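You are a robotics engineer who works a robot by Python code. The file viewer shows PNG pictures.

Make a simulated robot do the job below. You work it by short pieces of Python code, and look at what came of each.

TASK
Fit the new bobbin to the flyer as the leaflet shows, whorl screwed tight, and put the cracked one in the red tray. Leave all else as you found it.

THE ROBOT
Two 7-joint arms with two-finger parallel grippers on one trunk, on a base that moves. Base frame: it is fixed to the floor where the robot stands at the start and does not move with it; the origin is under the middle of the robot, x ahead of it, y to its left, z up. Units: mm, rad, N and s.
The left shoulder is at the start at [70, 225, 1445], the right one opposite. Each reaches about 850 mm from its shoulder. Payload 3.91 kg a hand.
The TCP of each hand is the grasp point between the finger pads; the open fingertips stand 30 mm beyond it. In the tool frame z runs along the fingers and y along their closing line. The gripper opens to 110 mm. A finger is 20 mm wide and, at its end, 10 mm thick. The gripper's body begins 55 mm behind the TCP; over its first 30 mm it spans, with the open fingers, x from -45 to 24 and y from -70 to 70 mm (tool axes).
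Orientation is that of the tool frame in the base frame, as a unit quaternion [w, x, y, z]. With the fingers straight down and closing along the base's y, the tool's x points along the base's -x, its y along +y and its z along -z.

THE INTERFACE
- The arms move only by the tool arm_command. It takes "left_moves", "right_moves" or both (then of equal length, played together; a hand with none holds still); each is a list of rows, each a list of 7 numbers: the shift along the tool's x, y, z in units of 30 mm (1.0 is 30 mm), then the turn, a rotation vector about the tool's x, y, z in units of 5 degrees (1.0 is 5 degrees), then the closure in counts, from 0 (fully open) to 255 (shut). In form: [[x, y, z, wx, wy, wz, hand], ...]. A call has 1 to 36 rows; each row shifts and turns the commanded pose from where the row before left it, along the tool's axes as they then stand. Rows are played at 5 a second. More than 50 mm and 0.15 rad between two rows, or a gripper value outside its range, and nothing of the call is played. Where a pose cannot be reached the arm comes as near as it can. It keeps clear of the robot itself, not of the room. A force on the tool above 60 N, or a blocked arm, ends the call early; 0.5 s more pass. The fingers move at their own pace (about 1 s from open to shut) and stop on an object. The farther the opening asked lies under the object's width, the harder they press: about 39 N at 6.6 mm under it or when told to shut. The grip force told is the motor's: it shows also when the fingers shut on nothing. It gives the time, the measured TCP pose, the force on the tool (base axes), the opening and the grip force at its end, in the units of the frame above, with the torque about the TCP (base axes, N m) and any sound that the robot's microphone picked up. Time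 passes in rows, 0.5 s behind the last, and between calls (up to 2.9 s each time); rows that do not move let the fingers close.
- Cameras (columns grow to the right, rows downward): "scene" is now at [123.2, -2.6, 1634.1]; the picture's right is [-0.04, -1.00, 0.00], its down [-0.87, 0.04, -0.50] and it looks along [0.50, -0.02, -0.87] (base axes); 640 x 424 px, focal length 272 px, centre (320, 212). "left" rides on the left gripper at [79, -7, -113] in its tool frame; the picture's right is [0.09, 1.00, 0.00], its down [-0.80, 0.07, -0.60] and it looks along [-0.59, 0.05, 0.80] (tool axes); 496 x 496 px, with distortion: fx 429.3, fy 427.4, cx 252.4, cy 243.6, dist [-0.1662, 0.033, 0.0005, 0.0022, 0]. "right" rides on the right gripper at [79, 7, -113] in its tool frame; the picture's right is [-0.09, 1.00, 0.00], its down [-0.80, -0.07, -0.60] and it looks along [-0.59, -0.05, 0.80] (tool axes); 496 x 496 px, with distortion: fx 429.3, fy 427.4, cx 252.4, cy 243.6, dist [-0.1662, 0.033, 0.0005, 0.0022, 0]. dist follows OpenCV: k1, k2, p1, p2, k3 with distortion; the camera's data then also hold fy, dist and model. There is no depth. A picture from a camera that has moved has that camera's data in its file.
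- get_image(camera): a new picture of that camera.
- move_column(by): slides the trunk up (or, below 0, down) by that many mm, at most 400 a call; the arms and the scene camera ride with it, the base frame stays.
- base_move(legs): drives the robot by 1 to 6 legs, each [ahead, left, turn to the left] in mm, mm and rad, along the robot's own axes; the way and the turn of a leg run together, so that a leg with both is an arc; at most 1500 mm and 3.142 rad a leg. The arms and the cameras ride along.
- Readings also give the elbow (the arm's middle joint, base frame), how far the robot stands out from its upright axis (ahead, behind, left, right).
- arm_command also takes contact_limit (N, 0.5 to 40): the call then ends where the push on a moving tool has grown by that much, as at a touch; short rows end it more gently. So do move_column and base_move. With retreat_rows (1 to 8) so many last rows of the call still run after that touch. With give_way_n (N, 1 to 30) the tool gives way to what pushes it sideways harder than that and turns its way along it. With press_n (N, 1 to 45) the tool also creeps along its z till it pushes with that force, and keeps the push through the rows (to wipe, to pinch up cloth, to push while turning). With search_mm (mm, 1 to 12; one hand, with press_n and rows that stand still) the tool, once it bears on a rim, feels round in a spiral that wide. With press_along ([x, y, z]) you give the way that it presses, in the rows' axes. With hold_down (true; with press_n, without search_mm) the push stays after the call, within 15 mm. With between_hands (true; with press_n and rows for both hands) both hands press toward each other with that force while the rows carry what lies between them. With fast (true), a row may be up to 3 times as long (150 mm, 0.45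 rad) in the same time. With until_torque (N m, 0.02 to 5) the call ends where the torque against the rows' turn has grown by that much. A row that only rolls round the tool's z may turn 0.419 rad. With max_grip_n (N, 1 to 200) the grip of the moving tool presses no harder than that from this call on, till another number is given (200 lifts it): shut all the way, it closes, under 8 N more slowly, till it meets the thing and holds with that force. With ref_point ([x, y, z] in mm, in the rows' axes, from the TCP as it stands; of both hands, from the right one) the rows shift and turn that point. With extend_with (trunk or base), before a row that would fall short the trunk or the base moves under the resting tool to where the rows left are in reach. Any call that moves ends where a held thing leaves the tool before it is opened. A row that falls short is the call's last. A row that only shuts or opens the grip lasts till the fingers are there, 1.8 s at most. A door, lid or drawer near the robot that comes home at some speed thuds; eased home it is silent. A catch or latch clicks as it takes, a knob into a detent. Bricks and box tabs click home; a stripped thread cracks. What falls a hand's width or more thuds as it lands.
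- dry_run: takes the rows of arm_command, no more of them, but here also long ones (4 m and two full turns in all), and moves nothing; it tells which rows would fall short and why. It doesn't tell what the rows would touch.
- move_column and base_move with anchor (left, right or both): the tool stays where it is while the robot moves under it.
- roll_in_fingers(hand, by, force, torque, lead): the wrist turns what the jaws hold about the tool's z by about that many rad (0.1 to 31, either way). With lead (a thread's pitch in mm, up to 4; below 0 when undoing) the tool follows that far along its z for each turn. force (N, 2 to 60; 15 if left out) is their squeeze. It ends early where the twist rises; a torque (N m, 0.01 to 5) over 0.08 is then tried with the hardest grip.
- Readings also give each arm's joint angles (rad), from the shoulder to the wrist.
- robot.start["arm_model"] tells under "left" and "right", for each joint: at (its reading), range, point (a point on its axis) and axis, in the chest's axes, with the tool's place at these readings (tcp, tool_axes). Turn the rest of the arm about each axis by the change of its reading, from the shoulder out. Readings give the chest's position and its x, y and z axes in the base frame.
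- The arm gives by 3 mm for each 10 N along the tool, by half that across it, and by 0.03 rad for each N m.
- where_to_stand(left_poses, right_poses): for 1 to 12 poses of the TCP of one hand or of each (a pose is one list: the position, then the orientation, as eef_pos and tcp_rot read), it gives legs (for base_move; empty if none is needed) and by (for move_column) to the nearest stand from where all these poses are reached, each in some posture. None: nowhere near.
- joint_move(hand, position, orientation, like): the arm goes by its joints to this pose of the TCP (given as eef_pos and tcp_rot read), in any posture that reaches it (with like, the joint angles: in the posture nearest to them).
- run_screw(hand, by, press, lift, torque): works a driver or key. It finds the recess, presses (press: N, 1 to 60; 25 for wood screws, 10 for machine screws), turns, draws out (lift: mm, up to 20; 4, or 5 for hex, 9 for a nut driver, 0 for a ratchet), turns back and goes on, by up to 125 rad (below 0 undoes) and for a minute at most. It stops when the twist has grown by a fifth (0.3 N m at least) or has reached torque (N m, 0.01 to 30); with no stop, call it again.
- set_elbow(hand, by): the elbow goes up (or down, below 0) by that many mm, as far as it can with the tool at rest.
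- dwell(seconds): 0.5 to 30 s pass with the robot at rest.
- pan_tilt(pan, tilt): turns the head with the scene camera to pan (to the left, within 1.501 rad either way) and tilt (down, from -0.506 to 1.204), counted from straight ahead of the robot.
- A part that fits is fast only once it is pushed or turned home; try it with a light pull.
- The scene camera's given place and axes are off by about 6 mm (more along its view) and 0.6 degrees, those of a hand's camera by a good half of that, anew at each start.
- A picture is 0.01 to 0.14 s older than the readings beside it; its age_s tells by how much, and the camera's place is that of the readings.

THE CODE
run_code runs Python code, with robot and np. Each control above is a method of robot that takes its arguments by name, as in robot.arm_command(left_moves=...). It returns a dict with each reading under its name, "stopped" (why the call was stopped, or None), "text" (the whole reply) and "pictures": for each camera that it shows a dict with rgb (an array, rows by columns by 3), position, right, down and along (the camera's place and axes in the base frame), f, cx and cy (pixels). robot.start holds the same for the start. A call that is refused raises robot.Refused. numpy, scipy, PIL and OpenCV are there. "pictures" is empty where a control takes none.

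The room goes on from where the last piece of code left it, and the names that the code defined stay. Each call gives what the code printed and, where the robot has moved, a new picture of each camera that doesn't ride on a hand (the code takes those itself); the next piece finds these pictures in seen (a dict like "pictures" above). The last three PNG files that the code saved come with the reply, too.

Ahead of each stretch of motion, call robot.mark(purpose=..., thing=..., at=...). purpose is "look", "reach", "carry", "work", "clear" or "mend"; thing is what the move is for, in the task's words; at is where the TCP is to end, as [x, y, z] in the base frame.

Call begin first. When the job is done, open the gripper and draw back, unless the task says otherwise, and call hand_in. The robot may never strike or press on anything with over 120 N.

Request:
begin()

```text
The code runs in /workdir/runs/start0.
t: 0.0
left_eef_pos: [406.0, 178.6, 954.1]
left_tcp_rot: [-0.001, 0.0, 1.0, 0.0]
left_force: [-0.3, -0.1, 0.2]
left_wrist_torque: [0.01, -0.01, -0.01]
left_opening: 110.3
left_grip_force: 0.0
left_joint angles: [-0.145, 0.024, -0.15, 1.773, 0.052, -1.625, 0.099]
left_elbow: [47.7, 229.2, 1144.7]
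right_eef_pos: [355.4, -121.1, 1039.5]
right_tcp_rot: [0.0, -0.001, 1.0, 0.001]
right_force: [-0.1, 0.6, -0.2]
right_wrist_torque: [0.01, 0.02, 0.01]
right_opening: 110.0
right_grip_force: 0.1
right_joint angles: [-0.246, -0.047, -0.218, 2.082, -0.34, -1.866, 0.527]
right_elbow: [17.8, -207.2, 1148.0]
trunk travel left (down, up): [-940.0, 0.0]
robot x, y, heading: [0.5, -2.7, 0.001]
stands out: [451.0, 265.0, 283.0, 282.0]
chest position: [2.0, 2.0, 1444.7]
chest axes: [[1.0, 0.0, -0.0022], [0.0, 1.0, -0.0002], [0.0022, 0.0002, 1.0]]
head pan, tilt: [-0.042, 1.047]
at 0 s; pictures: scene
```

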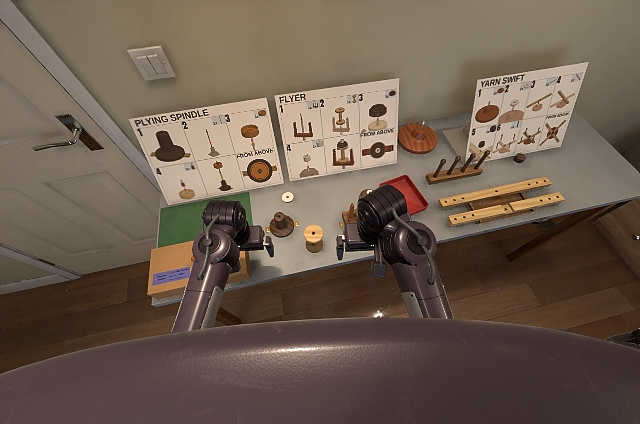

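```python
from PIL import Image
import cv2
def save(p,name,crop=None,scale=1):
    im=Image.fromarray(p['rgb'] if isinstance(p,dict) else p)
    if crop: im=im.crop(crop)
    if scale!=1: im=im.resize((int(im.width*scale),int(im.height*scale)),Image.LANCZOS)
    im.save(name)
print(robot.start.keys())
r=robot.get_image(camera='scene'); print(r.keys()); s=r['pictures']['scene']; print({k:v for k,v in s.items() if k!='rgb'})
save(s,'s.png',(240,70,440,280),5)
l=robot.get_image(camera='left')['pictures']['left']; save(l,'l.png',None,2)
rr=robot.get_image(camera='right')['pictures']['right']; save(rr,'r.png',None,2)
print({k:v for k,v in l.items() if k!='rgb'})
print(robot.start['arm_model'])
```

```text
dict_keys(['stopped', 'text', 't', 'left_eef_pos', 'left_tcp_rot', 'left_force', 'left_wrist_torque', 'left_opening', 'left_grip_force', 'left_joint angles', 'left_elbow', 'right_eef_pos', 'right_tcp_rot', 'right_force', 'right_wrist_torque', 'right_opening', 'right_grip_force', 'right_joint angles', 'right_elbow', 'trunk travel left (down, up)', 'robot x, y, heading', 'stands out', 'chest position', 'chest axes', 'head pan, tilt', 'pictures', 'arm_model'])
dict_keys(['stopped', 'text', 'taken', 'pictures'])
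{'position': array([ 123.2,   -2.6, 1634.1]), 'right': array([-4.110e-02, -9.992e-01,  3.000e-04]), 'down': array([-0.8661,  0.0355, -0.4986]), 'along': array([ 0.4982, -0.0207, -0.8668]), 'f': 271.9, 'cx': 320.0, 'cy': 212.0, 'age_s': 0.044}
{'position': array([ 327.4,  172.5, 1067. ]), 'right': array([-8.660e-02,  9.962e-01,  1.000e-04]), 'down': array([0.8017, 0.0697, 0.5936]), 'along': array([ 0.5914,  0.0515, -0.8048]), 'f': 429.3, 'cx': 252.4, 'cy': 243.6, 'fy': 427.4, 'dist': array([-0.1662,  0.033 ,  0.0005,  0.0022,  0.    ]), 'model': 'radial', 'age_s': 0.047}
{'left': {'at': [-0.14434, 0.02496, -0.14923, 1.77325, 0.05219, -1.6256, 0.09913], 'range': [[-1.15192, 2.96706], [-0.40143, 2.56563], [-2.56563, 2.56563], [0.03491, 2.51327], [-1.46608, 1.46608], [-2.00713, 2.00713], [-3.00197, 3.00197]], 'point': [[66.8, 154.7, 0.4], [66.8, 224.7, 0.4], [54.0, 227.0, -88.7], [43.9, 229.3, -299.4], [326.3, 186.2, -302.8], [400.8, 178.8, -298.4], [401.0, 178.8, -353.4]], 'axis': [[0.0, -1.0, -0.0002], [0.9899, 0.0, -0.1417], [0.1416, -0.0252, 0.9896], [-0.1507, -0.9886, -0.0036], [-0.058, 0.0052, 0.9983], [-0.099, -0.9951, -0.0005], [-0.0035, -0.0002, 1.0]], 'slides': [False, False, False, False, False, False, False], 'tcp': [401.4, 178.9, -488.4], 'tool_axes': [[-1.0, -0.0001, -0.0035], [-0.0001, 1.0, 0.0002], [0.0035, 0.0002, -1.0]]}, 'right': {'at': [-0.24574, -0.04643, -0.21782, 2.08165, -0.33964, -1.86541, 0.52657], 'range': [[-1.15192, 2.96706], [-0.40143, 2.56563], [-2.56563, 2.56563], [0.03491, 2.51327], [-1.46608, 1.46608], [-2.00713, 2.00713], [-3.00197, 3.00197]], 'point': [[66.8, -155.3, 0.3], [66.8, -225.3, 0.3], [45.1, -221.1, -87.0], [13.5, -207.0, -295.0], [288.3, -156.9, -235.2], [350.3, -120.8, -213.2], [350.5, -120.8, -268.2]], 'axis': [[0.0, -1.0, -0.0002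], [-0.9705, 0.0, 0.2412], [-0.2409, 0.0466, -0.9694], [0.1988, -0.9753, -0.0962], [0.2543, 0.1462, -0.956], [0.5027, -0.8645, 0.0016], [0.0035, 0.0002, -1.0]], 'slides': [False, False, False, False, False, False, False], 'tcp': [351.0, -120.8, -403.2], 'tool_axes': [[-1.0, -0.0001, -0.0035], [-0.0001, 1.0, 0.0002], [0.0035, 0.0002, -1.0]]}}
at 0 s; pictures: s.png, l.png, r.png
```

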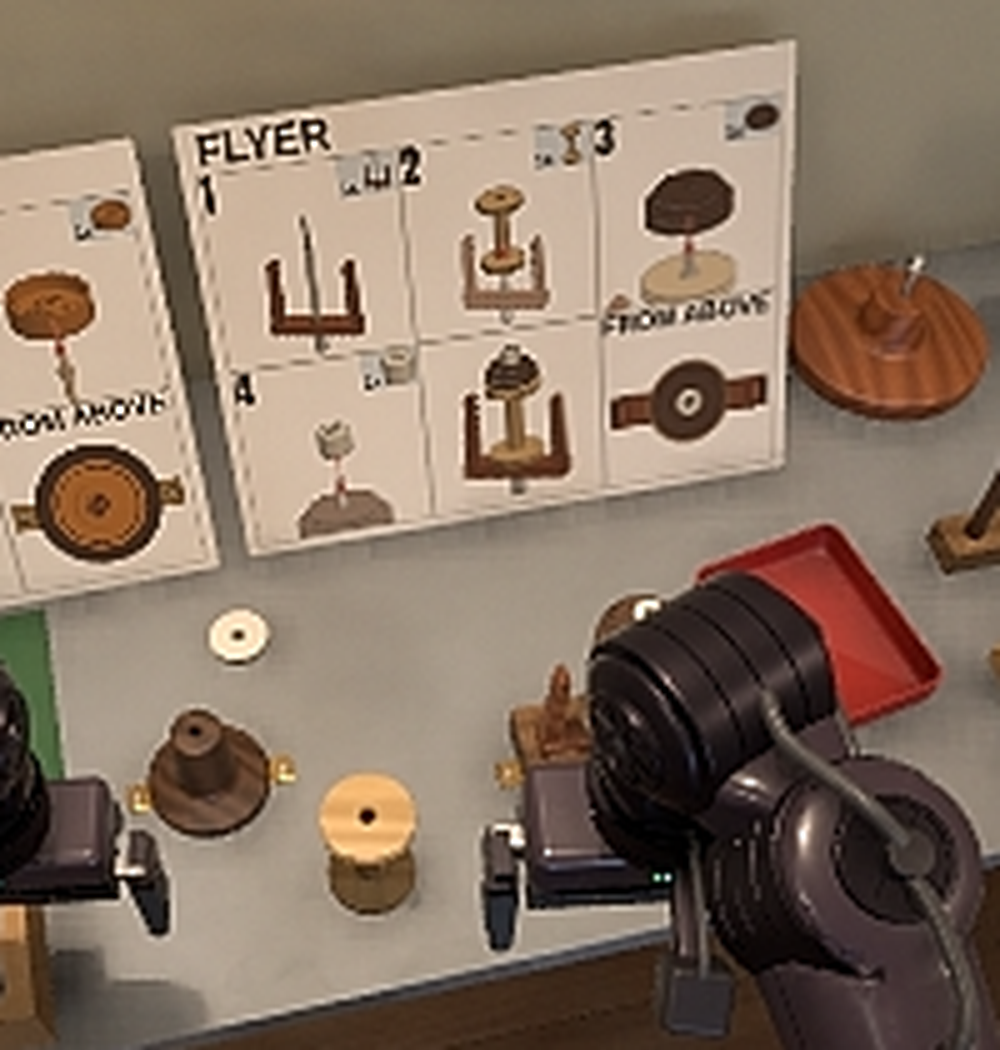

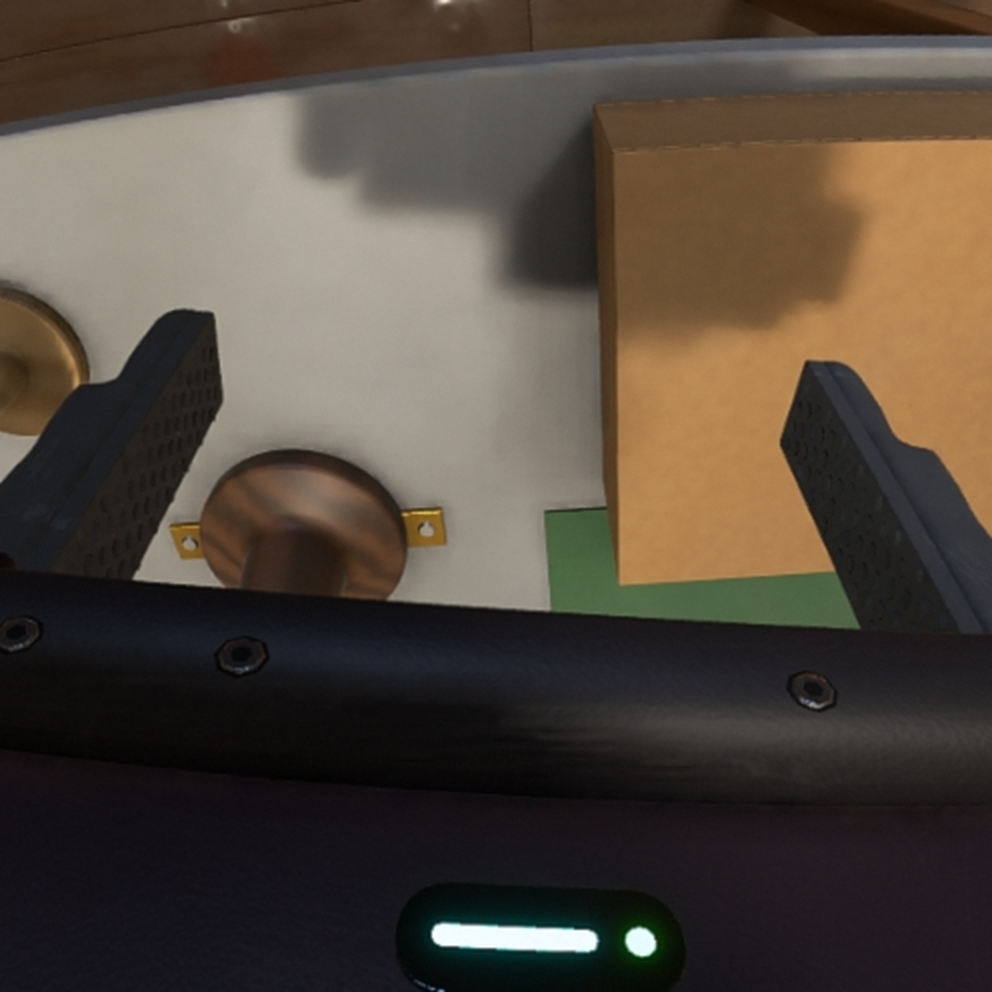

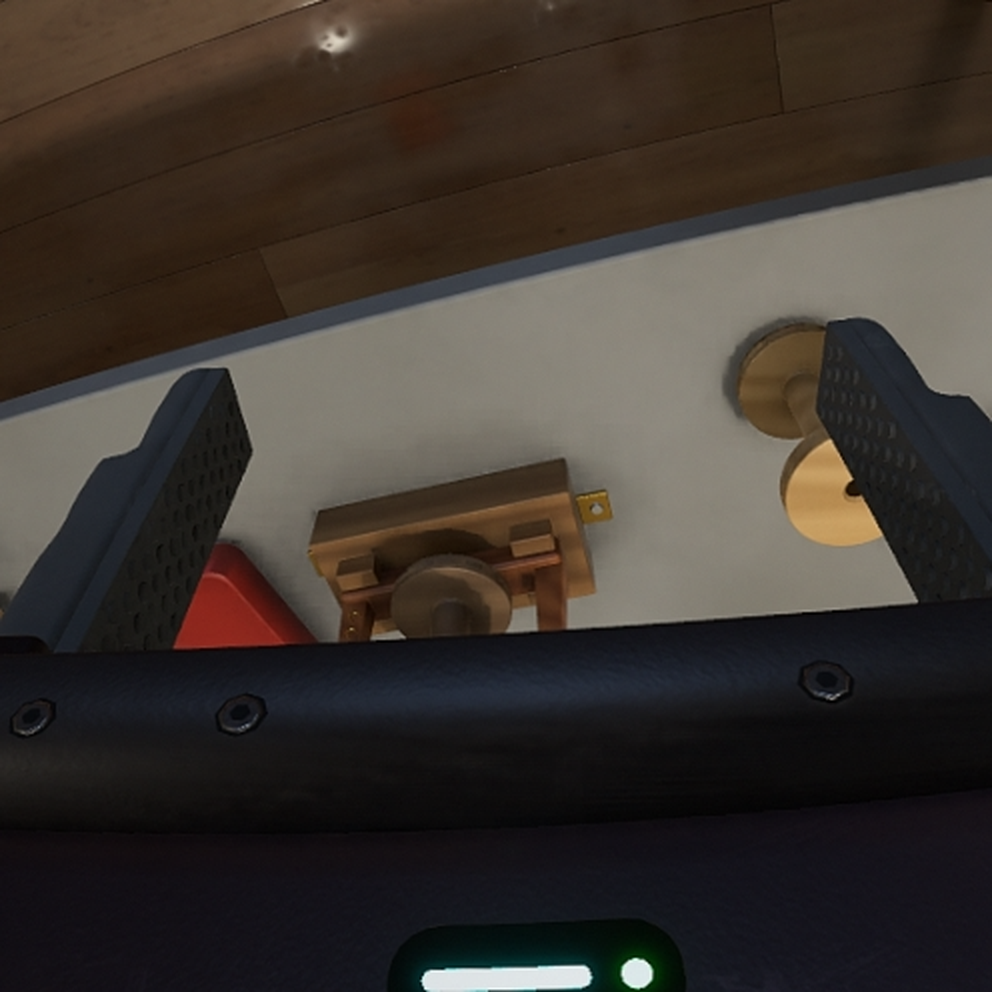

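```python
from scipy.spatial.transform import Rotation as Ro
from scipy.optimize import least_squares
def camR(p):
    R=np.array([p['right'],p['down'],p['along']],float).T
    u,_,vt=np.linalg.svd(R); return u@vt
def K(p): return np.array([[p['f'],0,p['cx']],[0,p.get('fy',p['f']),p['cy']],[0,0,1.]])
def ray(p,uv):
    d=np.array(p.get('dist',np.zeros(5)),float)
    q=cv2.undistortPointsIter(np.array([[uv]],float),K(p),d,None,None,(3,100,1e-9))[0,0]
    v=camR(p)@np.array([q[0],q[1],1]); return np.array(p['position'],float),v/np.linalg.norm(v)
def proj(p,X):
    X=np.atleast_2d(np.array(X,float)); Y=(X-p['position'])@camR(p)
    d=np.array(p.get('dist',np.zeros(5)),float)
    return cv2.projectPoints(Y,np.zeros(3),np.zeros(3),K(p),d)[0][:,0]
def onz(p,uv,z):
    o,v=ray(p,uv); return o+v*(z-o[2])/v[2]
def tri(*obs):
    A=np.zeros((3,3));b=np.zeros(3);rs=[ray(p,uv) for p,uv in obs]
    for o,v in rs:
        M=np.eye(3)-np.outer(v,v);A+=M;b+=M@o
    X=np.linalg.solve(A,b)
    return X,[round(float(np.linalg.norm(np.cross(X-o,v))),1) for o,v in rs]
def avg(cam,n=6):
    ps=[robot.get_image(camera=cam)['pictures'][cam] for i in range(n)]
    p=dict(ps[-1]); p['rgb']=np.mean([q['rgb'].astype(float) for q in ps],0).round().astype(np.uint8); return p
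np.set_printoptions(precision=2,suppress=True)
s0=avg('scene');l0=avg('left');r0=avg('right')
print('bobbin hole',tri((s0,(240+367/5-.5,70+816/5-.5)),(r0,(856/2,488/2))))
print('tab',tri((s0,(240+508/5-.5,70+772/5-.5)),(r0,(596/2,508/2))))
print('tabL',tri((s0,(240+284/5-.5,70+770/5-.5)),(l0,(190/2,542/2))))
print('tabL2',tri((s0,(240+140/5-.5,70+799/5-.5)),(l0,(427/2,527/2))))
save(s0,'s.png',(272,74,404,184),9)
save(s0,'s2.png',(125,90,290,210),7)
save(s0,'s3.png',(390,55,640,240),5)
```

```text
bobbin hole (array([477.12,   3.33, 897.52]), [1.2, 1.2])
tab (array([544.73, -91.66, 814.38]), [0.2, 0.2])
tabL (array([560.26,  61.68, 801.96]), [1.2, 1.2])
tabL2 (array([540.09, 159.42, 805.77]), [1.5, 1.5])
at 0 s; pictures: s.png, s2.png, s3.png
```

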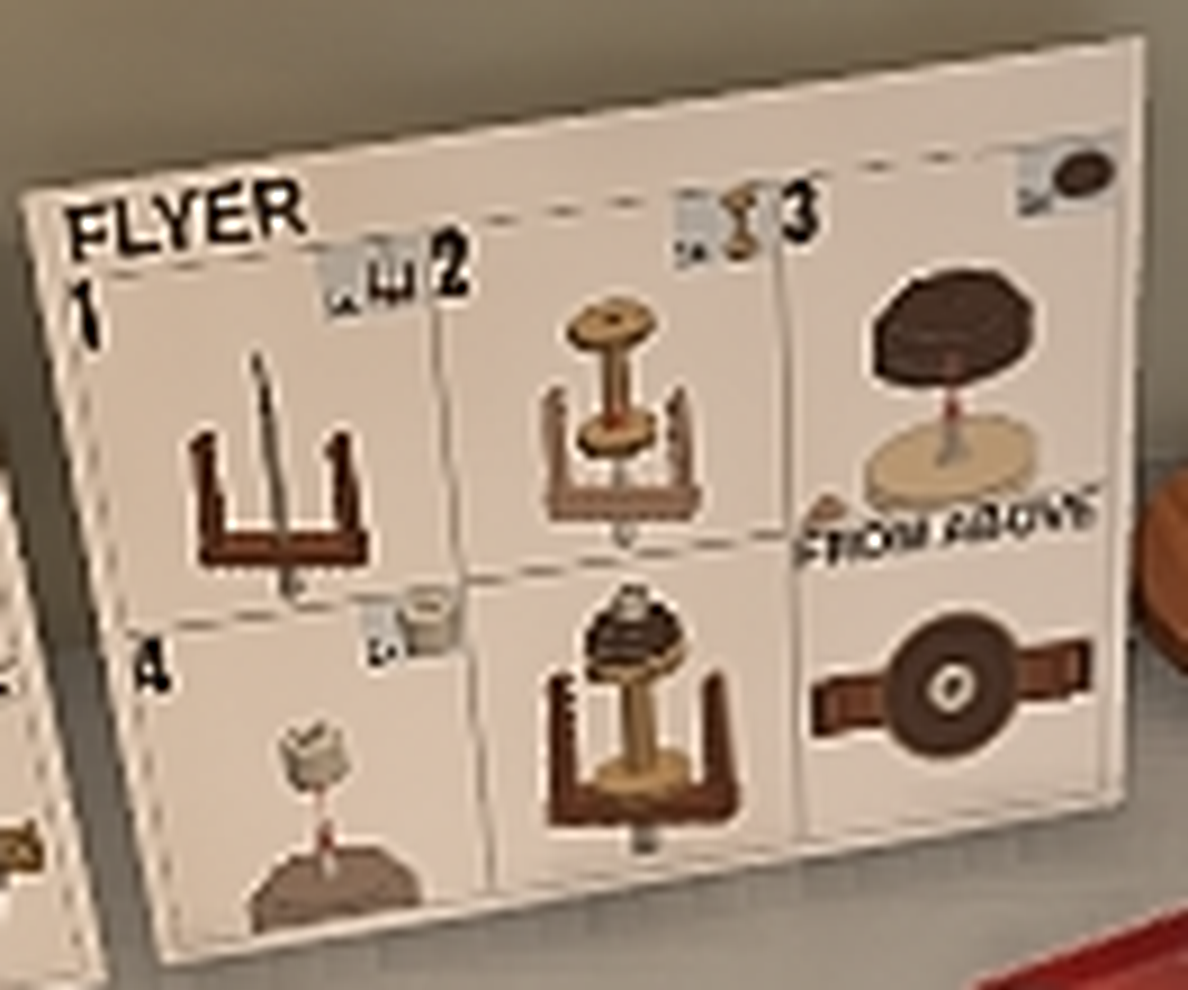

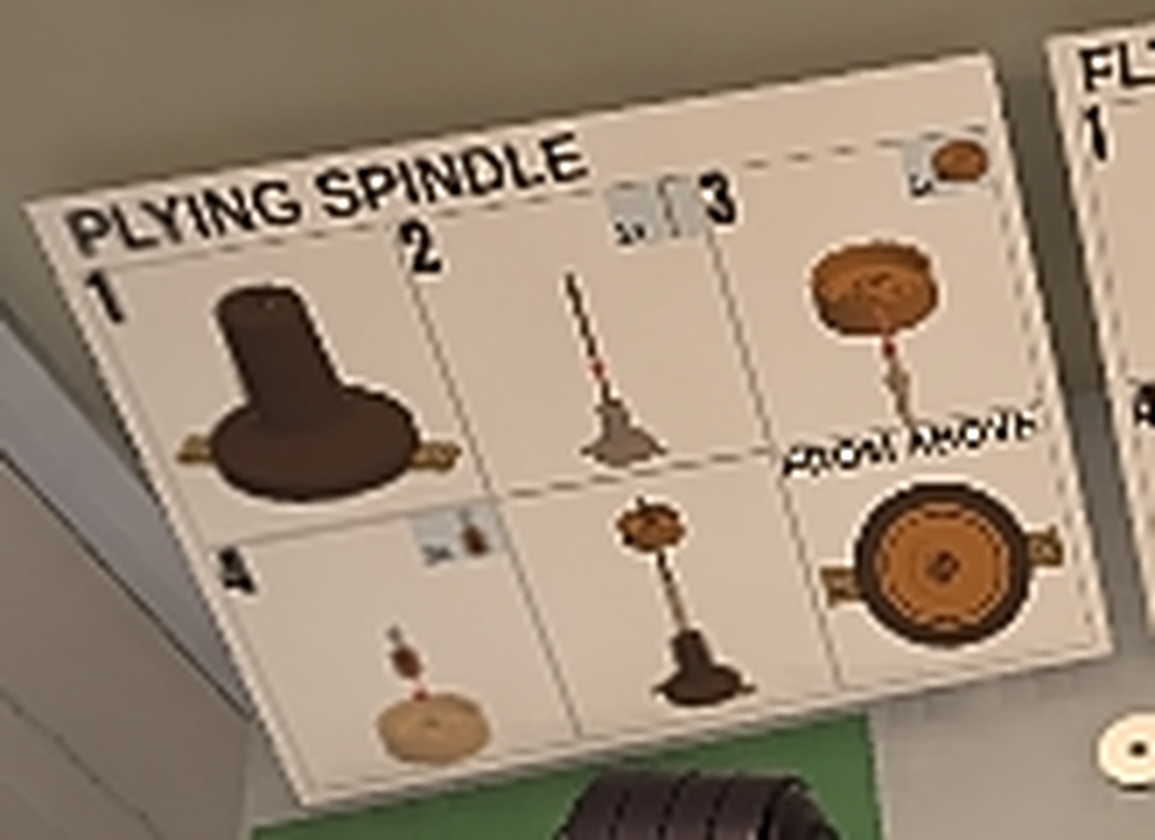

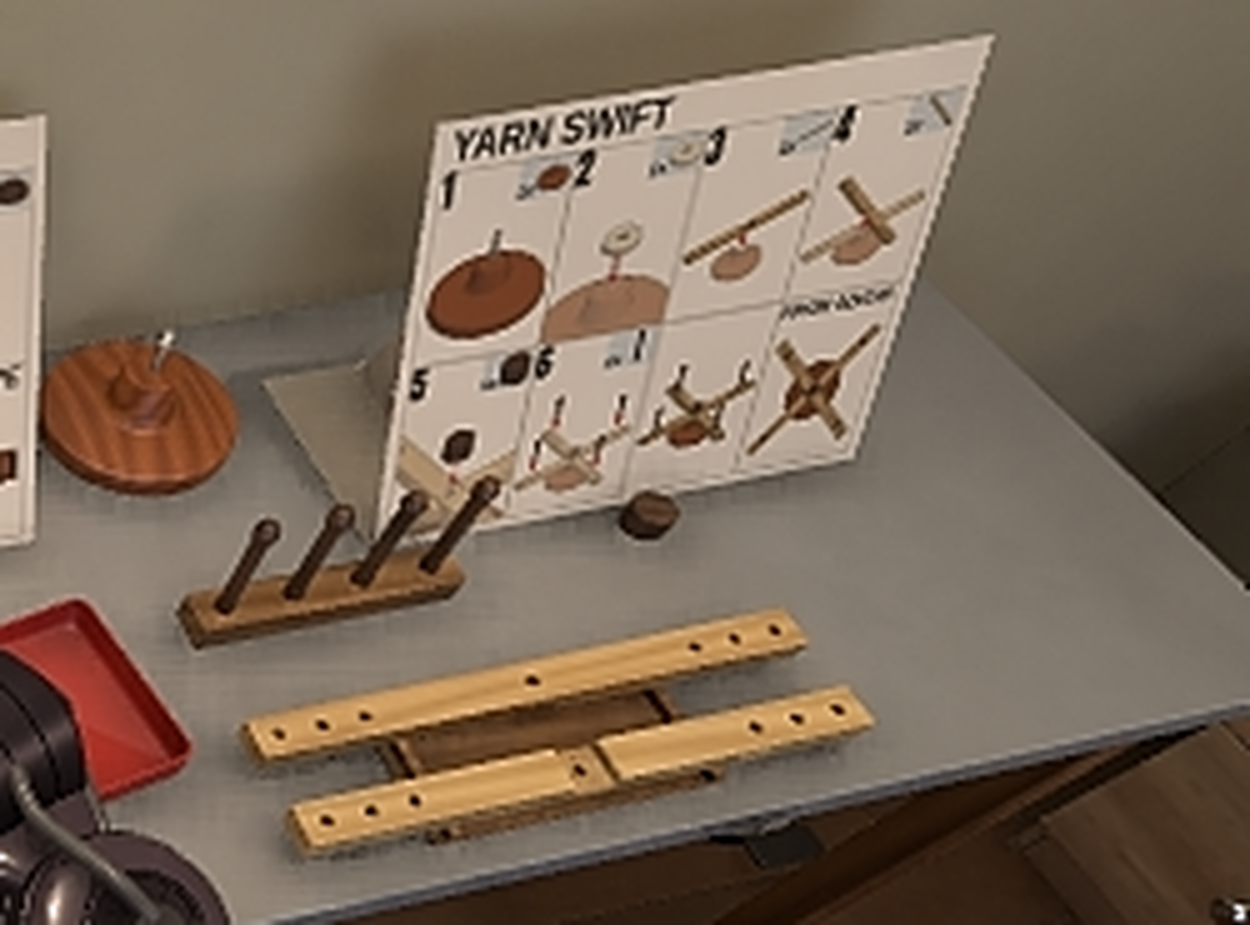

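```python
for n,uv in dict(lfL=(290,181),lfR=(397,163),washer=(287.5,197),tray1=(406,175),tray2=(428,205),tray3=(379,185),bob=(314,244)).items(): print(n,onz(s0,uv,805))
for z in (940,960,980,1000): print(z,onz(s0,(240+648/5-.5,70+608/5-.5),z))
for z in (840,850,860,870): print(z,onz(r0,(451/2,608/2),z))
save(r0,'r.png',(340,140,480,290),7)
save(r0,'r2.png',(140,210,320,335),6)
save(l0,'l.png',(0,130,100,230),8)
def Q2R(q): return Ro.from_quat([q[1],q[2],q[3],q[0]])
def R2Q(R): q=R.as_quat(); return [q[3],q[0],q[1],q[2]]
DOWN=Q2R([0,0,1,0])
def ori(yaw=0,pitch=0): return Ro.from_euler('z',yaw,degrees=True)*Ro.from_euler('y',-pitch,degrees=True)*DOWN
last=dict(robot.start)
def meas(h): return np.array(last[h+'_eef_pos'],float),Q2R(last[h+'_tcp_rot'])
cmd={h:meas(h) for h in('left','right')}
grip={'left':0,'right':0}
def cnt(w): return float(np.clip(255*(1-w/110),0,255))
def rows_from(P,R,poses,gs):
    rows=[]
    for (p,r),g in zip(poses,gs):
        rows.append([*(R.inv().apply(p-P)/30),*(np.degrees((R.inv()*r).as_rotvec())/5),g]);P,R=p,r
    return [[float(x) for x in r] for r in rows]
def seg(P,R,p,r,v=35,w=0.12,n=None,ease=True):
    p=np.array(p,float);d=np.linalg.norm(p-P);rv=(R.inv()*r).as_rotvec();a=np.linalg.norm(rv)
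    k=1.35 if ease else 1
    n=n or max(1,int(np.ceil(max(k*d/v,k*a/w))))
    out=[]
    for i in range(1,n+1):
        t=i/n; s=0.3*t+0.7*t*t*(3-2*t) if ease else t
        out.append((P+(p-P)*s,R*Ro.from_rotvec(rv*s)))
    return out
def show(r,h):
    R=Q2R(r[h+'_tcp_rot']);e=(R*DOWN.inv()).as_euler('ZYX',degrees=True)
    print(h,'t',r['t'],'pos',r[h+'_eef_pos'],'ypr',e,'F',r[h+'_force'],'T',r[h+'_wrist_torque'],'open',r[h+'_opening'],'gf',r[h+'_grip_force'],'stopped:',r['stopped'])
    for k in r:
        if k not in robot.start: print('  ',k,r[k])
P,R=cmd['right']
ps=seg(P,R,[440,-130,1085],ori(0,30))
print(robot.dry_run(right_moves=rows_from(P,R,ps,[0]*len(ps)))['text'])
```

```text
lfL [738.85  84.88 805.  ]
lfR [ 809.02 -333.51  805.  ]
washer [667.36  92.96 805.  ]
tray1 [ 749.06 -357.1   805.  ]
tray2 [ 612.73 -408.97  805.  ]
tray3 [ 706.82 -247.15  805.  ]
bob [478.99   2.33 805.  ]
940 [ 590.16 -173.42  940.  ]
960 [ 576.7 -168.5  960. ]
980 [ 563.25 -163.58  980.  ]
1000 [ 549.79 -158.65 1000.  ]
840 [ 583.16 -168.35  840.  ]
850 [ 573.45 -166.62  850.  ]
860 [ 563.73 -164.88  860.  ]
870 [ 554.02 -163.14  870.  ]
every row is in reach
at 0 s; pictures: scene, r.png, r2.png, l.png
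```

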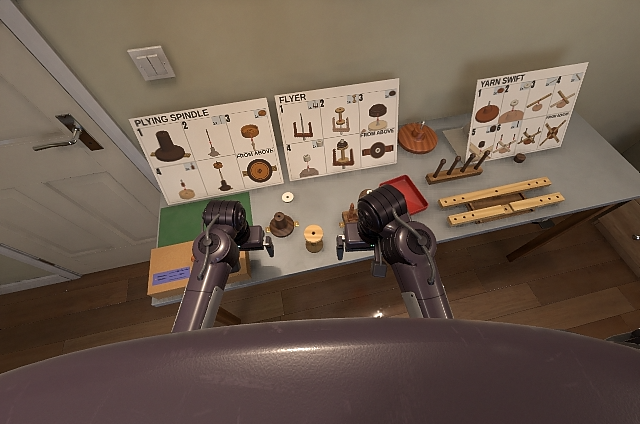

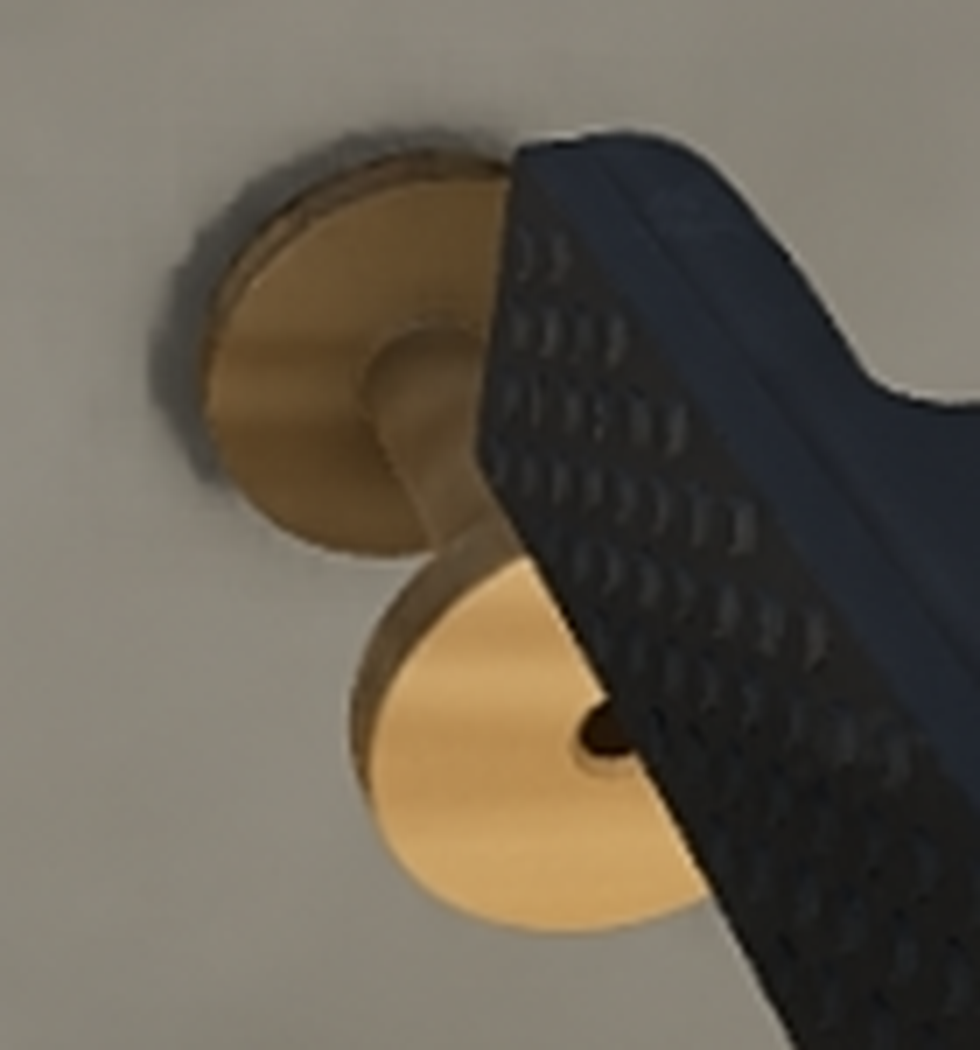

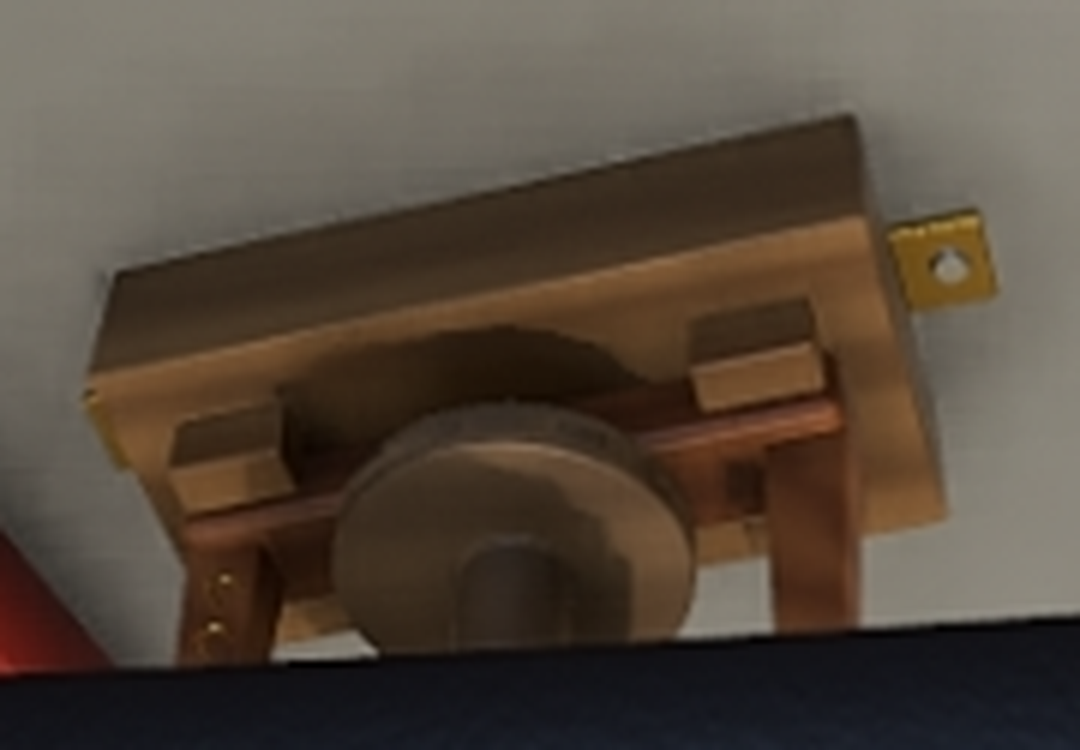

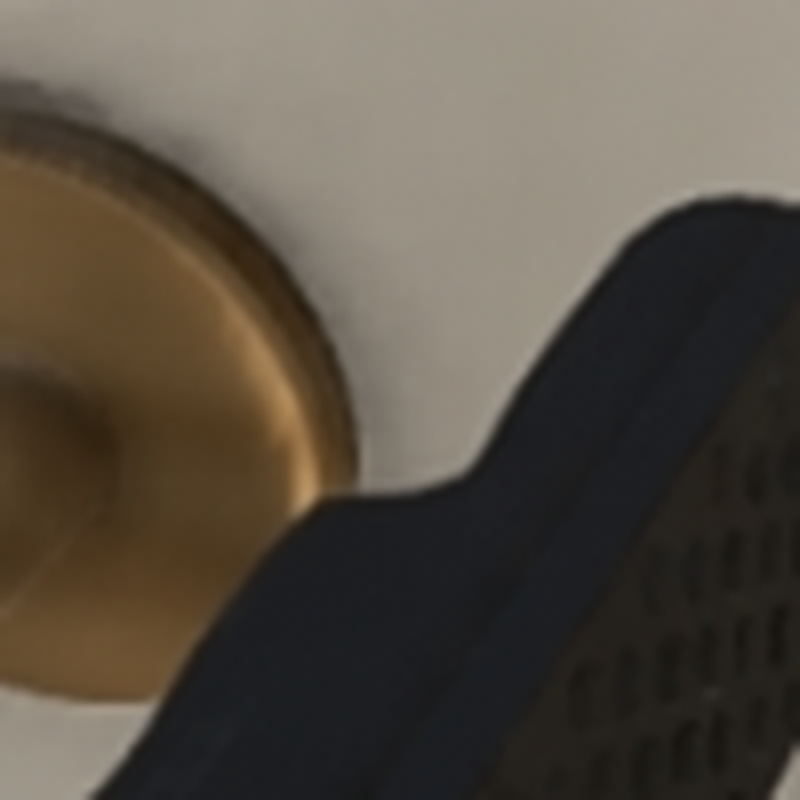

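```python
b=onz(l0,(595/2,103/2),805); print(b,[onz(l0,(612/2,152/2),z) for z in (830,845,860,880)])
print('edge',onz(r0,(0,418/2),805),onz(r0,(495,178/2),805))
for y in (0,-80):
  poses=[[*p,*R2Q(ori(y))] for p in ([562,-164,1110],[562,-164,960],[647,-320,905],[478,3,900],[480,-130,832])]
  print(robot.where_to_stand(right_poses=poses)['text'])
  for p in poses:
    print(p[:3],robot.dry_run(right_moves=rows_from(P,R,[(np.array(p[:3]),ori(y))],[0]))['text'])
```

```text
[377.76 203.28 805.  ] [array([385.62, 206.77, 830.  ]), array([381.93, 204.6 , 845.  ]), array([378.25, 202.43, 860.  ]), array([373.33, 199.54, 880.  ])]
edge [ 468.65 -388.91  805.  ] [388.99  82.25 805.  ]
legs: [[75.0, 0.0, 0.0]]
by: -200.0
[562, -164, 1110] right hand would fall short: row 1 (row 1: the arm would meet the robot's body; short by 223.0 mm and 0.0 rad; another posture of the arm reaches the last pose; with extend_with the robot looks for a place from which the rows are in reach)
[562, -164, 960] every row is in reach
[647, -320, 905] right hand would fall short: row 1 (row 1: the arm would meet the robot's body; short by 351.0 mm and 0.0 rad; the last pose is in reach with the trunk moved by -50.0 mm; with extend_with the robot looks for a place from which the rows are in reach)
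[478, 3, 900] every row is in reach
[480, -130, 832] every row is in reach
legs: [[150.0, 0.0, 0.0]]
by: -100.0
[562, -164, 1110] every row is in reach
[562, -164, 960] every row is in reach
[647, -320, 905] right hand would fall short: row 1 (row 1: the arm is stretched; short by 21.0 mm and 0.07 rad; the last pose is in reach with the trunk moved by -50.0 mm; with extend_with the robot looks for a place from which the rows are in reach)
[478, 3, 900] right hand would fall short: row 1 (row 1: the arm would meet the robot's body; short by 25.0 mm and 0.157 rad; another posture of the arm reaches the last pose; with extend_with the robot looks for a place from which the rows are in reach)
[480, -130, 832] every row is in reach
at 0 s; pictures: scene
```

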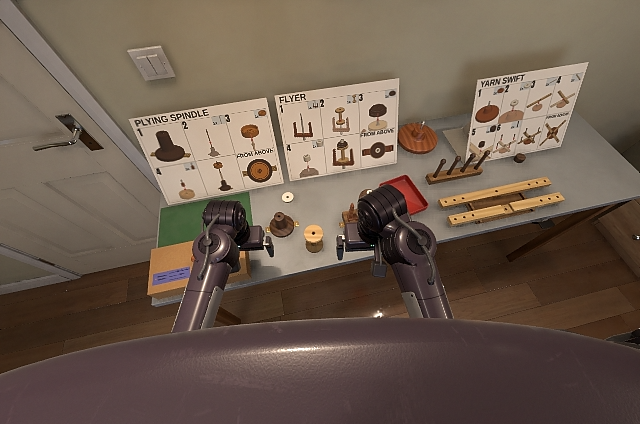

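```python
def dry(h,way,start=None):
    P,R=cmd[h]
    ps=[(np.array(p,float),r) for p,r in way]
    return robot.dry_run(**{h+'_moves':rows_from(P,R,ps,[0]*len(ps))})['text']
for y in (-100,-80,-60,-45,-30,0,30,45,60,80,100):
    way=[([440,-130,1085],ori(0,30)),([562,-164,1060],ori(y)),([562,-164,990],ori(y)),([562,-164,1030],ori(y)),([490,-200,1030],ori(y)),([490,-200,832],ori(y)),([490,-200,1030],ori(y)),([562,-164,1030],ori(y)),([562,-164,960],ori(y)),([562,-164,1105],ori(y)),([625,-315,1090],ori(y)),([625,-315,915],ori(y)),([600,-300,1040],ori(y)),([478,3,1040],ori(y)),([478,3,910],ori(y)),([478,3,1100],ori(y)),([562,-164,1105],ori(y))]
    print(y,dry('right',way)[:600])
```

```text
-100 right hand would fall short: row 15, 16 (row 15: the arm would meet the robot's body; short by 87.0 mm and 0.0 rad; another posture of the arm reaches the last pose; with extend_with the robot looks for a place from which the rows are in reach)
-80 right hand would fall short: row 15, 16 (row 15: the arm would meet the robot's body; short by 95.0 mm and 0.0 rad; another posture of the arm reaches the last pose; with extend_with the robot looks for a place from which the rows are in reach)
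-60 right hand would fall short: row 15, 16 (row 15: the arm would meet the robot's body; short by 98.0 mm and 0.0 rad; another posture of the arm reaches the last pose; with extend_with the robot looks for a place from which the rows are in reach)
-45 right hand would fall short: row 14, 15, 16 (row 14: the arm would meet the robot's body; short by 21.0 mm and 0.0 rad; another posture of the arm reaches the last pose; with extend_with the robot looks for a place from which the rows are in reach)
-30 right hand would fall short: row 14, 15, 16 (row 14: the arm would meet the robot's body; short by 11.0 mm and 0.0 rad; another posture of the arm reaches the last pose; with extend_with the robot looks for a place from which the rows are in reach)
0 right hand would fall short: row 2, 5, 7, 10, 11, 14, 15, 16 (row 2: the arm would meet the robot's body; short by 31.0 mm and 0.122 rad; another posture of the arm reaches the last pose; with extend_with the robot looks for a place from which the rows are in reach)
30 right hand would fall short: row 2, 3, 4, 5, 6, 7, 14, 15, 16, 17 (row 2: the arm would meet the robot's body; short by 64.0 mm and 0.367 rad; another posture of the arm reaches the last pose; with extend_with the robot looks for a place from which the rows are in reach)
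45 right hand would fall short: row 2, 15, 16, 17 (row 2: the arm would meet the robot's body; short by 68.0 mm and 0.489 rad; another posture of the arm reaches the last pose; with extend_with the robot looks for a place from which the rows are in reach)
60 right hand would fall short: row 2, 15, 16 (row 2: the arm would meet the robot's body; short by 68.0 mm and 0.611 rad; another posture of the arm reaches the last pose; with extend_with the robot looks for a place from which the rows are in reach)
80 right hand would fall short: row 2, 15, 16 (row 2: the arm would meet the robot's body; short by 73.0 mm and 0.82 rad; another posture of the arm reaches the last pose; with extend_with the robot looks for a place from which the rows are in reach)
100 right hand would fall short: row 15, 16 (row 15: the arm would meet the robot's body; short by 91.0 mm and 0.0 rad; another posture of the arm reaches the last pose; with extend_with the robot looks for a place from which the rows are in reach)
at 0 s; pictures: scene
```

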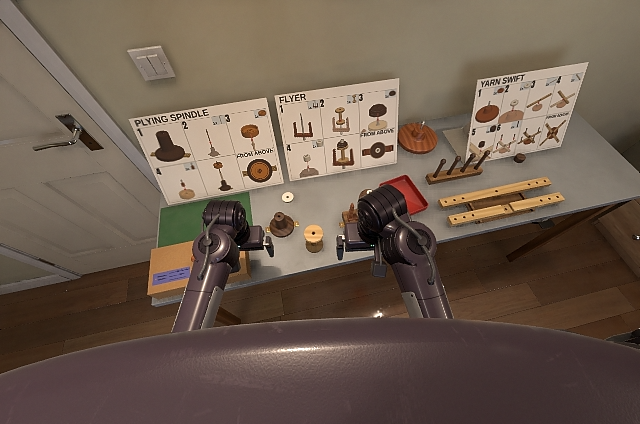

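```python
def inbase(way,bx,by,th):
    Z=Ro.from_euler('z',-th,degrees=True)
    return [(Z.apply(np.array(p,float)-[bx,by,0]),Z*r) for p,r in way]
for B in ((20,10,10),(10,50,10)):
  for y in (-80,-50,100):
    way=[([440,-150,1085],ori(5,30)),([520,-164,1070],ori(y*.7,15)),([562,-164,1060],ori(y)),([562,-164,990],ori(y)),([562,-164,1030],ori(y)),([490,-250,1030],ori(y)),([490,-250,832],ori(y)),([490,-250,1030],ori(y)),([562,-164,1030],ori(y)),([562,-164,960],ori(y)),([562,-164,1105],ori(y)),([645,-320,1090],ori(y)),([645,-320,915],ori(y)),([600,-300,1040],ori(y)),([478,3,1040],ori(y)),([478,3,910],ori(y)),([490,-20,1100],ori(y)),([562,-164,1105],ori(y))]
    print(B,y,dry('right',inbase(way,*B))[:600])
```

```text
(20, 10, 10) -80 right hand would fall short: row 17, 18 (row 17: joint 6 at its end (1 is at the shoulder); short by 4.0 mm and 0.0 rad; another posture of the arm reaches the last pose; with extend_with the robot looks for a place from which the rows are in reach)
(20, 10, 10) -50 right hand would fall short: row 18 (row 18: joint 6 at its end (1 is at the shoulder); short by 131.0 mm and 0.0 rad; another posture of the arm reaches the last pose; with extend_with the robot looks for a place from which the rows are in reach)
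(20, 10, 10) 100 right hand would fall short: row 2, 17, 18 (row 2: the arm would meet the robot's body; short by 70.0 mm and 0.977 rad; another posture of the arm reaches the last pose; with extend_with the robot looks for a place from which the rows are in reach)
(10, 50, 10) -80 right hand would fall short: row 17, 18 (row 17: joint 6 at its end (1 is at the shoulder); short by 6.0 mm and 0.0 rad; another posture of the arm reaches the last pose; with extend_with the robot looks for a place from which the rows are in reach)
(10, 50, 10) -50 right hand would fall short: row 17, 18 (row 17: joint 6 at its end (1 is at the shoulder); short by 4.0 mm and 0.0 rad; another posture of the arm reaches the last pose; with extend_with the robot looks for a place from which the rows are in reach)
(10, 50, 10) 100 right hand would fall short: row 2 (row 2: the arm would meet the robot's body; short by 83.0 mm and 1.152 rad; another posture of the arm reaches the last pose; with extend_with the robot looks for a place from which the rows are in reach)
at 0 s; pictures: scene
```

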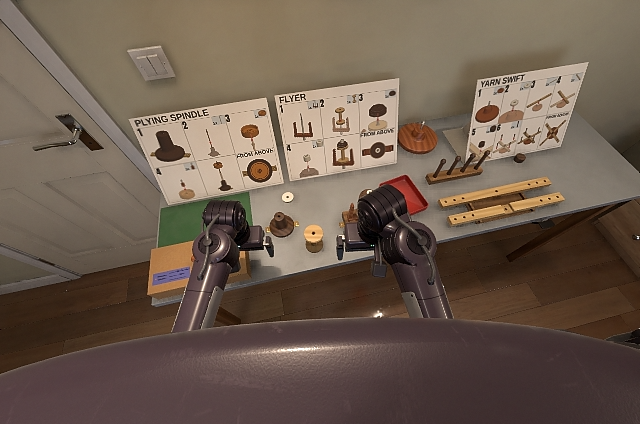

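```python
def upd(r):
    last.update({k:v for k,v in r.items() if k in robot.start})
def play(h,poses,gs=None,**kw):
    P,R=cmd[h]
    if gs is None: gs=grip[h]
    if np.isscalar(gs): gs=[gs]*len(poses)
    r=robot.arm_command(**{h+'_moves':rows_from(P,R,poses,gs)},**kw); upd(r); grip[h]=gs[-1]
    cmd[h]=(np.array(poses[-1][0],float),poses[-1][1])
    show(r,h)
    m=meas(h); print('   err',m[0]-cmd[h][0],np.degrees((m[1]*cmd[h][1].inv()).as_rotvec()))
    if r['stopped'] or any(k in kw for k in('press_n','give_way_n')): cmd[h]=m
    return r
def path(h,*ways,**kw):
    P,R=cmd[h];out=[]
    for w in ways:
        k=dict(kw); k.update(w[2] if len(w)>2 else {})
        out+=seg(P,R,w[0],w[1],**k);P,R=out[-1]
    return out
robot.mark(purpose='reach',thing='flyer',at=[391,-43,1040])
r=robot.base_move(legs=[[20,15,0.175]]);upd(r);print(r['text'])
cmd={h:meas(h) for h in('left','right')}
s1=avg('scene');r1=avg('right')
save(s1,'s.png',(290,120,480,290),5); save(r1,'r.png',None,2)
```

```text
t: 1.7
left_eef_pos: [387.6, 264.6, 954.3]
left_tcp_rot: [-0.002, -0.088, 0.996, -0.001]
left_force: [0.2, 0.7, -1.0]
left_wrist_torque: [-0.04, 0.0, 0.02]
left_opening: 110.3
left_grip_force: 0.0
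left_joint angles: [-0.145, 0.024, -0.148, 1.773, 0.052, -1.627, 0.099]
left_elbow: [27.1, 246.9, 1144.4]
right_eef_pos: [390.7, -39.6, 1039.6]
right_tcp_rot: [-0.001, -0.088, 0.996, 0.0]
right_force: [-0.2, -0.6, 0.1]
right_wrist_torque: [-0.02, 0.05, -0.01]
right_opening: 110.0
right_grip_force: 0.1
right_joint angles: [-0.246, -0.047, -0.218, 2.082, -0.339, -1.868, 0.525]
right_elbow: [73.8, -185.0, 1147.2]
trunk travel left (down, up): [-940.0, 0.0]
robot x, y, heading: [16.0, 17.2, 0.18]
stands out: [451.0, 265.0, 284.0, 282.0]
chest position: [22.3, 17.9, 1444.4]
chest axes: [[0.9847, 0.1744, -0.0025], [-0.1744, 0.9847, -0.0007], [0.0024, 0.0011, 1.0]]
head pan, tilt: [-0.042, 1.047]
at 2 s; pictures: scene, s.png, r.png
```

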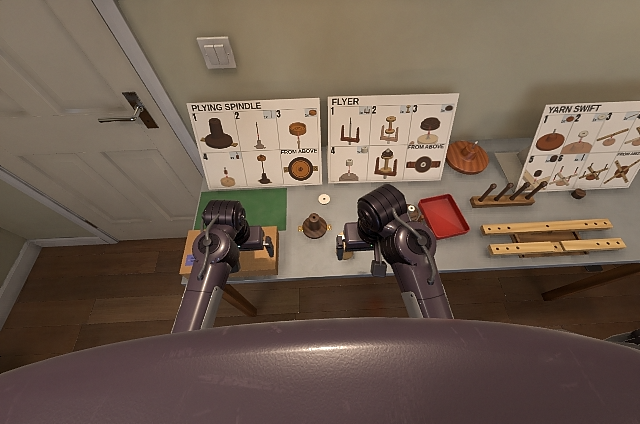

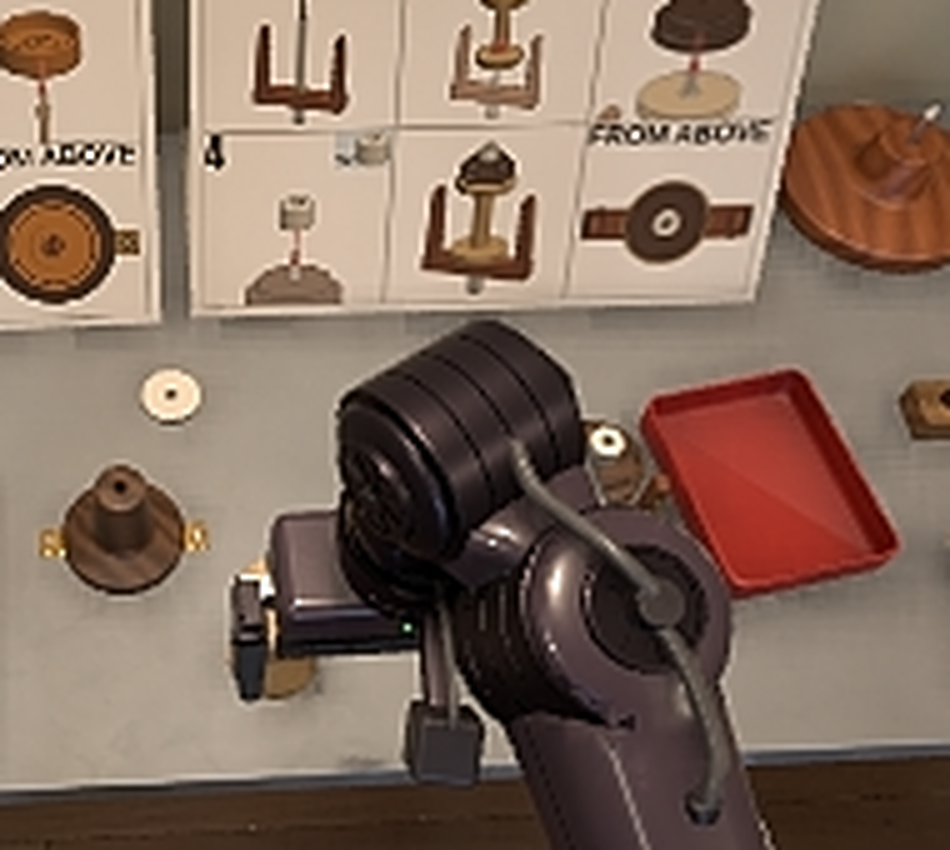

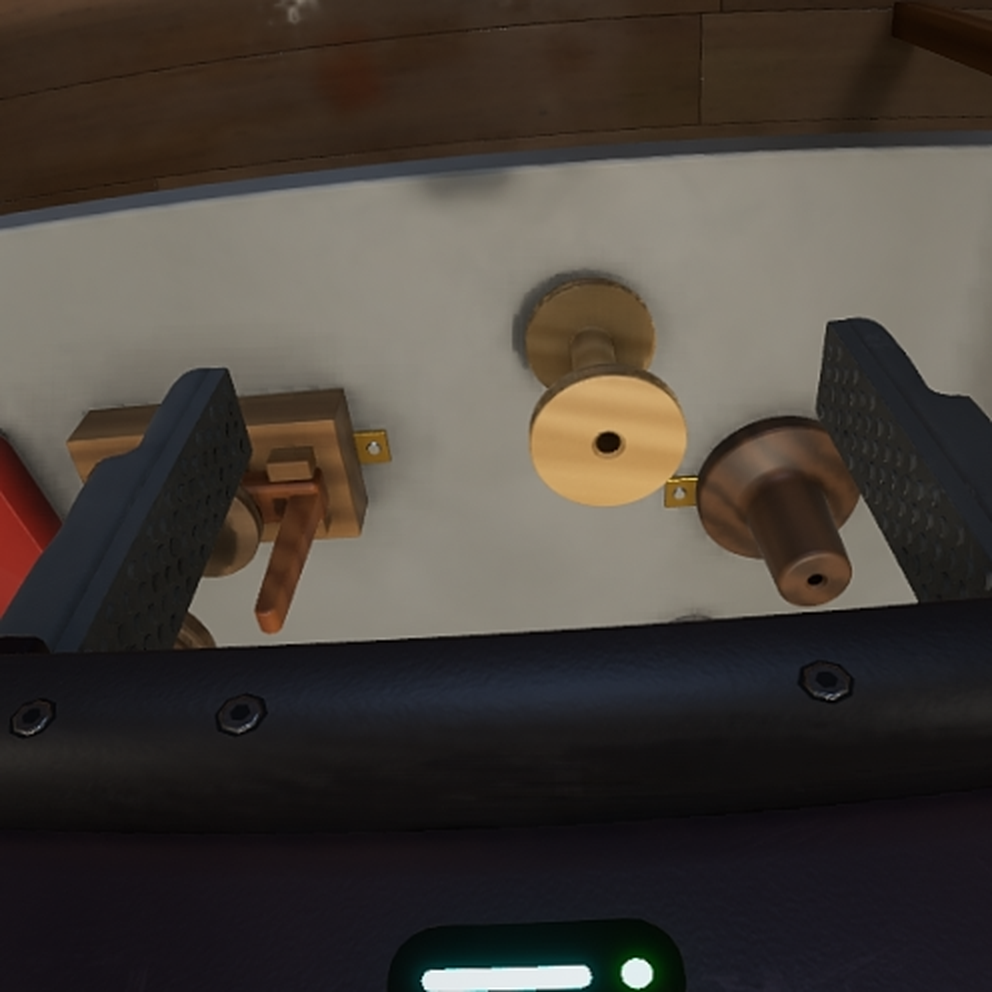

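```python
robot.mark(purpose='look',thing='leaflet and flyer',at=[455,-125,1070])
r=play('right',path('right',([455,-125,1070],ori(-5,32))))
r2=avg('right',8); s2=avg('scene')
def rot(p): return np.ascontiguousarray(p['rgb'][::-1,::-1])
save(rot(r2),'r.png',(0,150,496,496),2.5)
```

```text
right t 4.2 pos [452.7, -127.5, 1071.0] ypr [ -5.05 -32.07   0.14] F [1.1, 0.2, -0.7] T [0.0, 0.01, 0.0] open 110.0 gf 0.1 stopped: None
   right joints allow a turn about the tool's z of [3.84, -5.76]
   err [-2.3 -2.5  1. ] [ 0.11 -0.08  0.02]
at 4 s; pictures: scene, r.png
```

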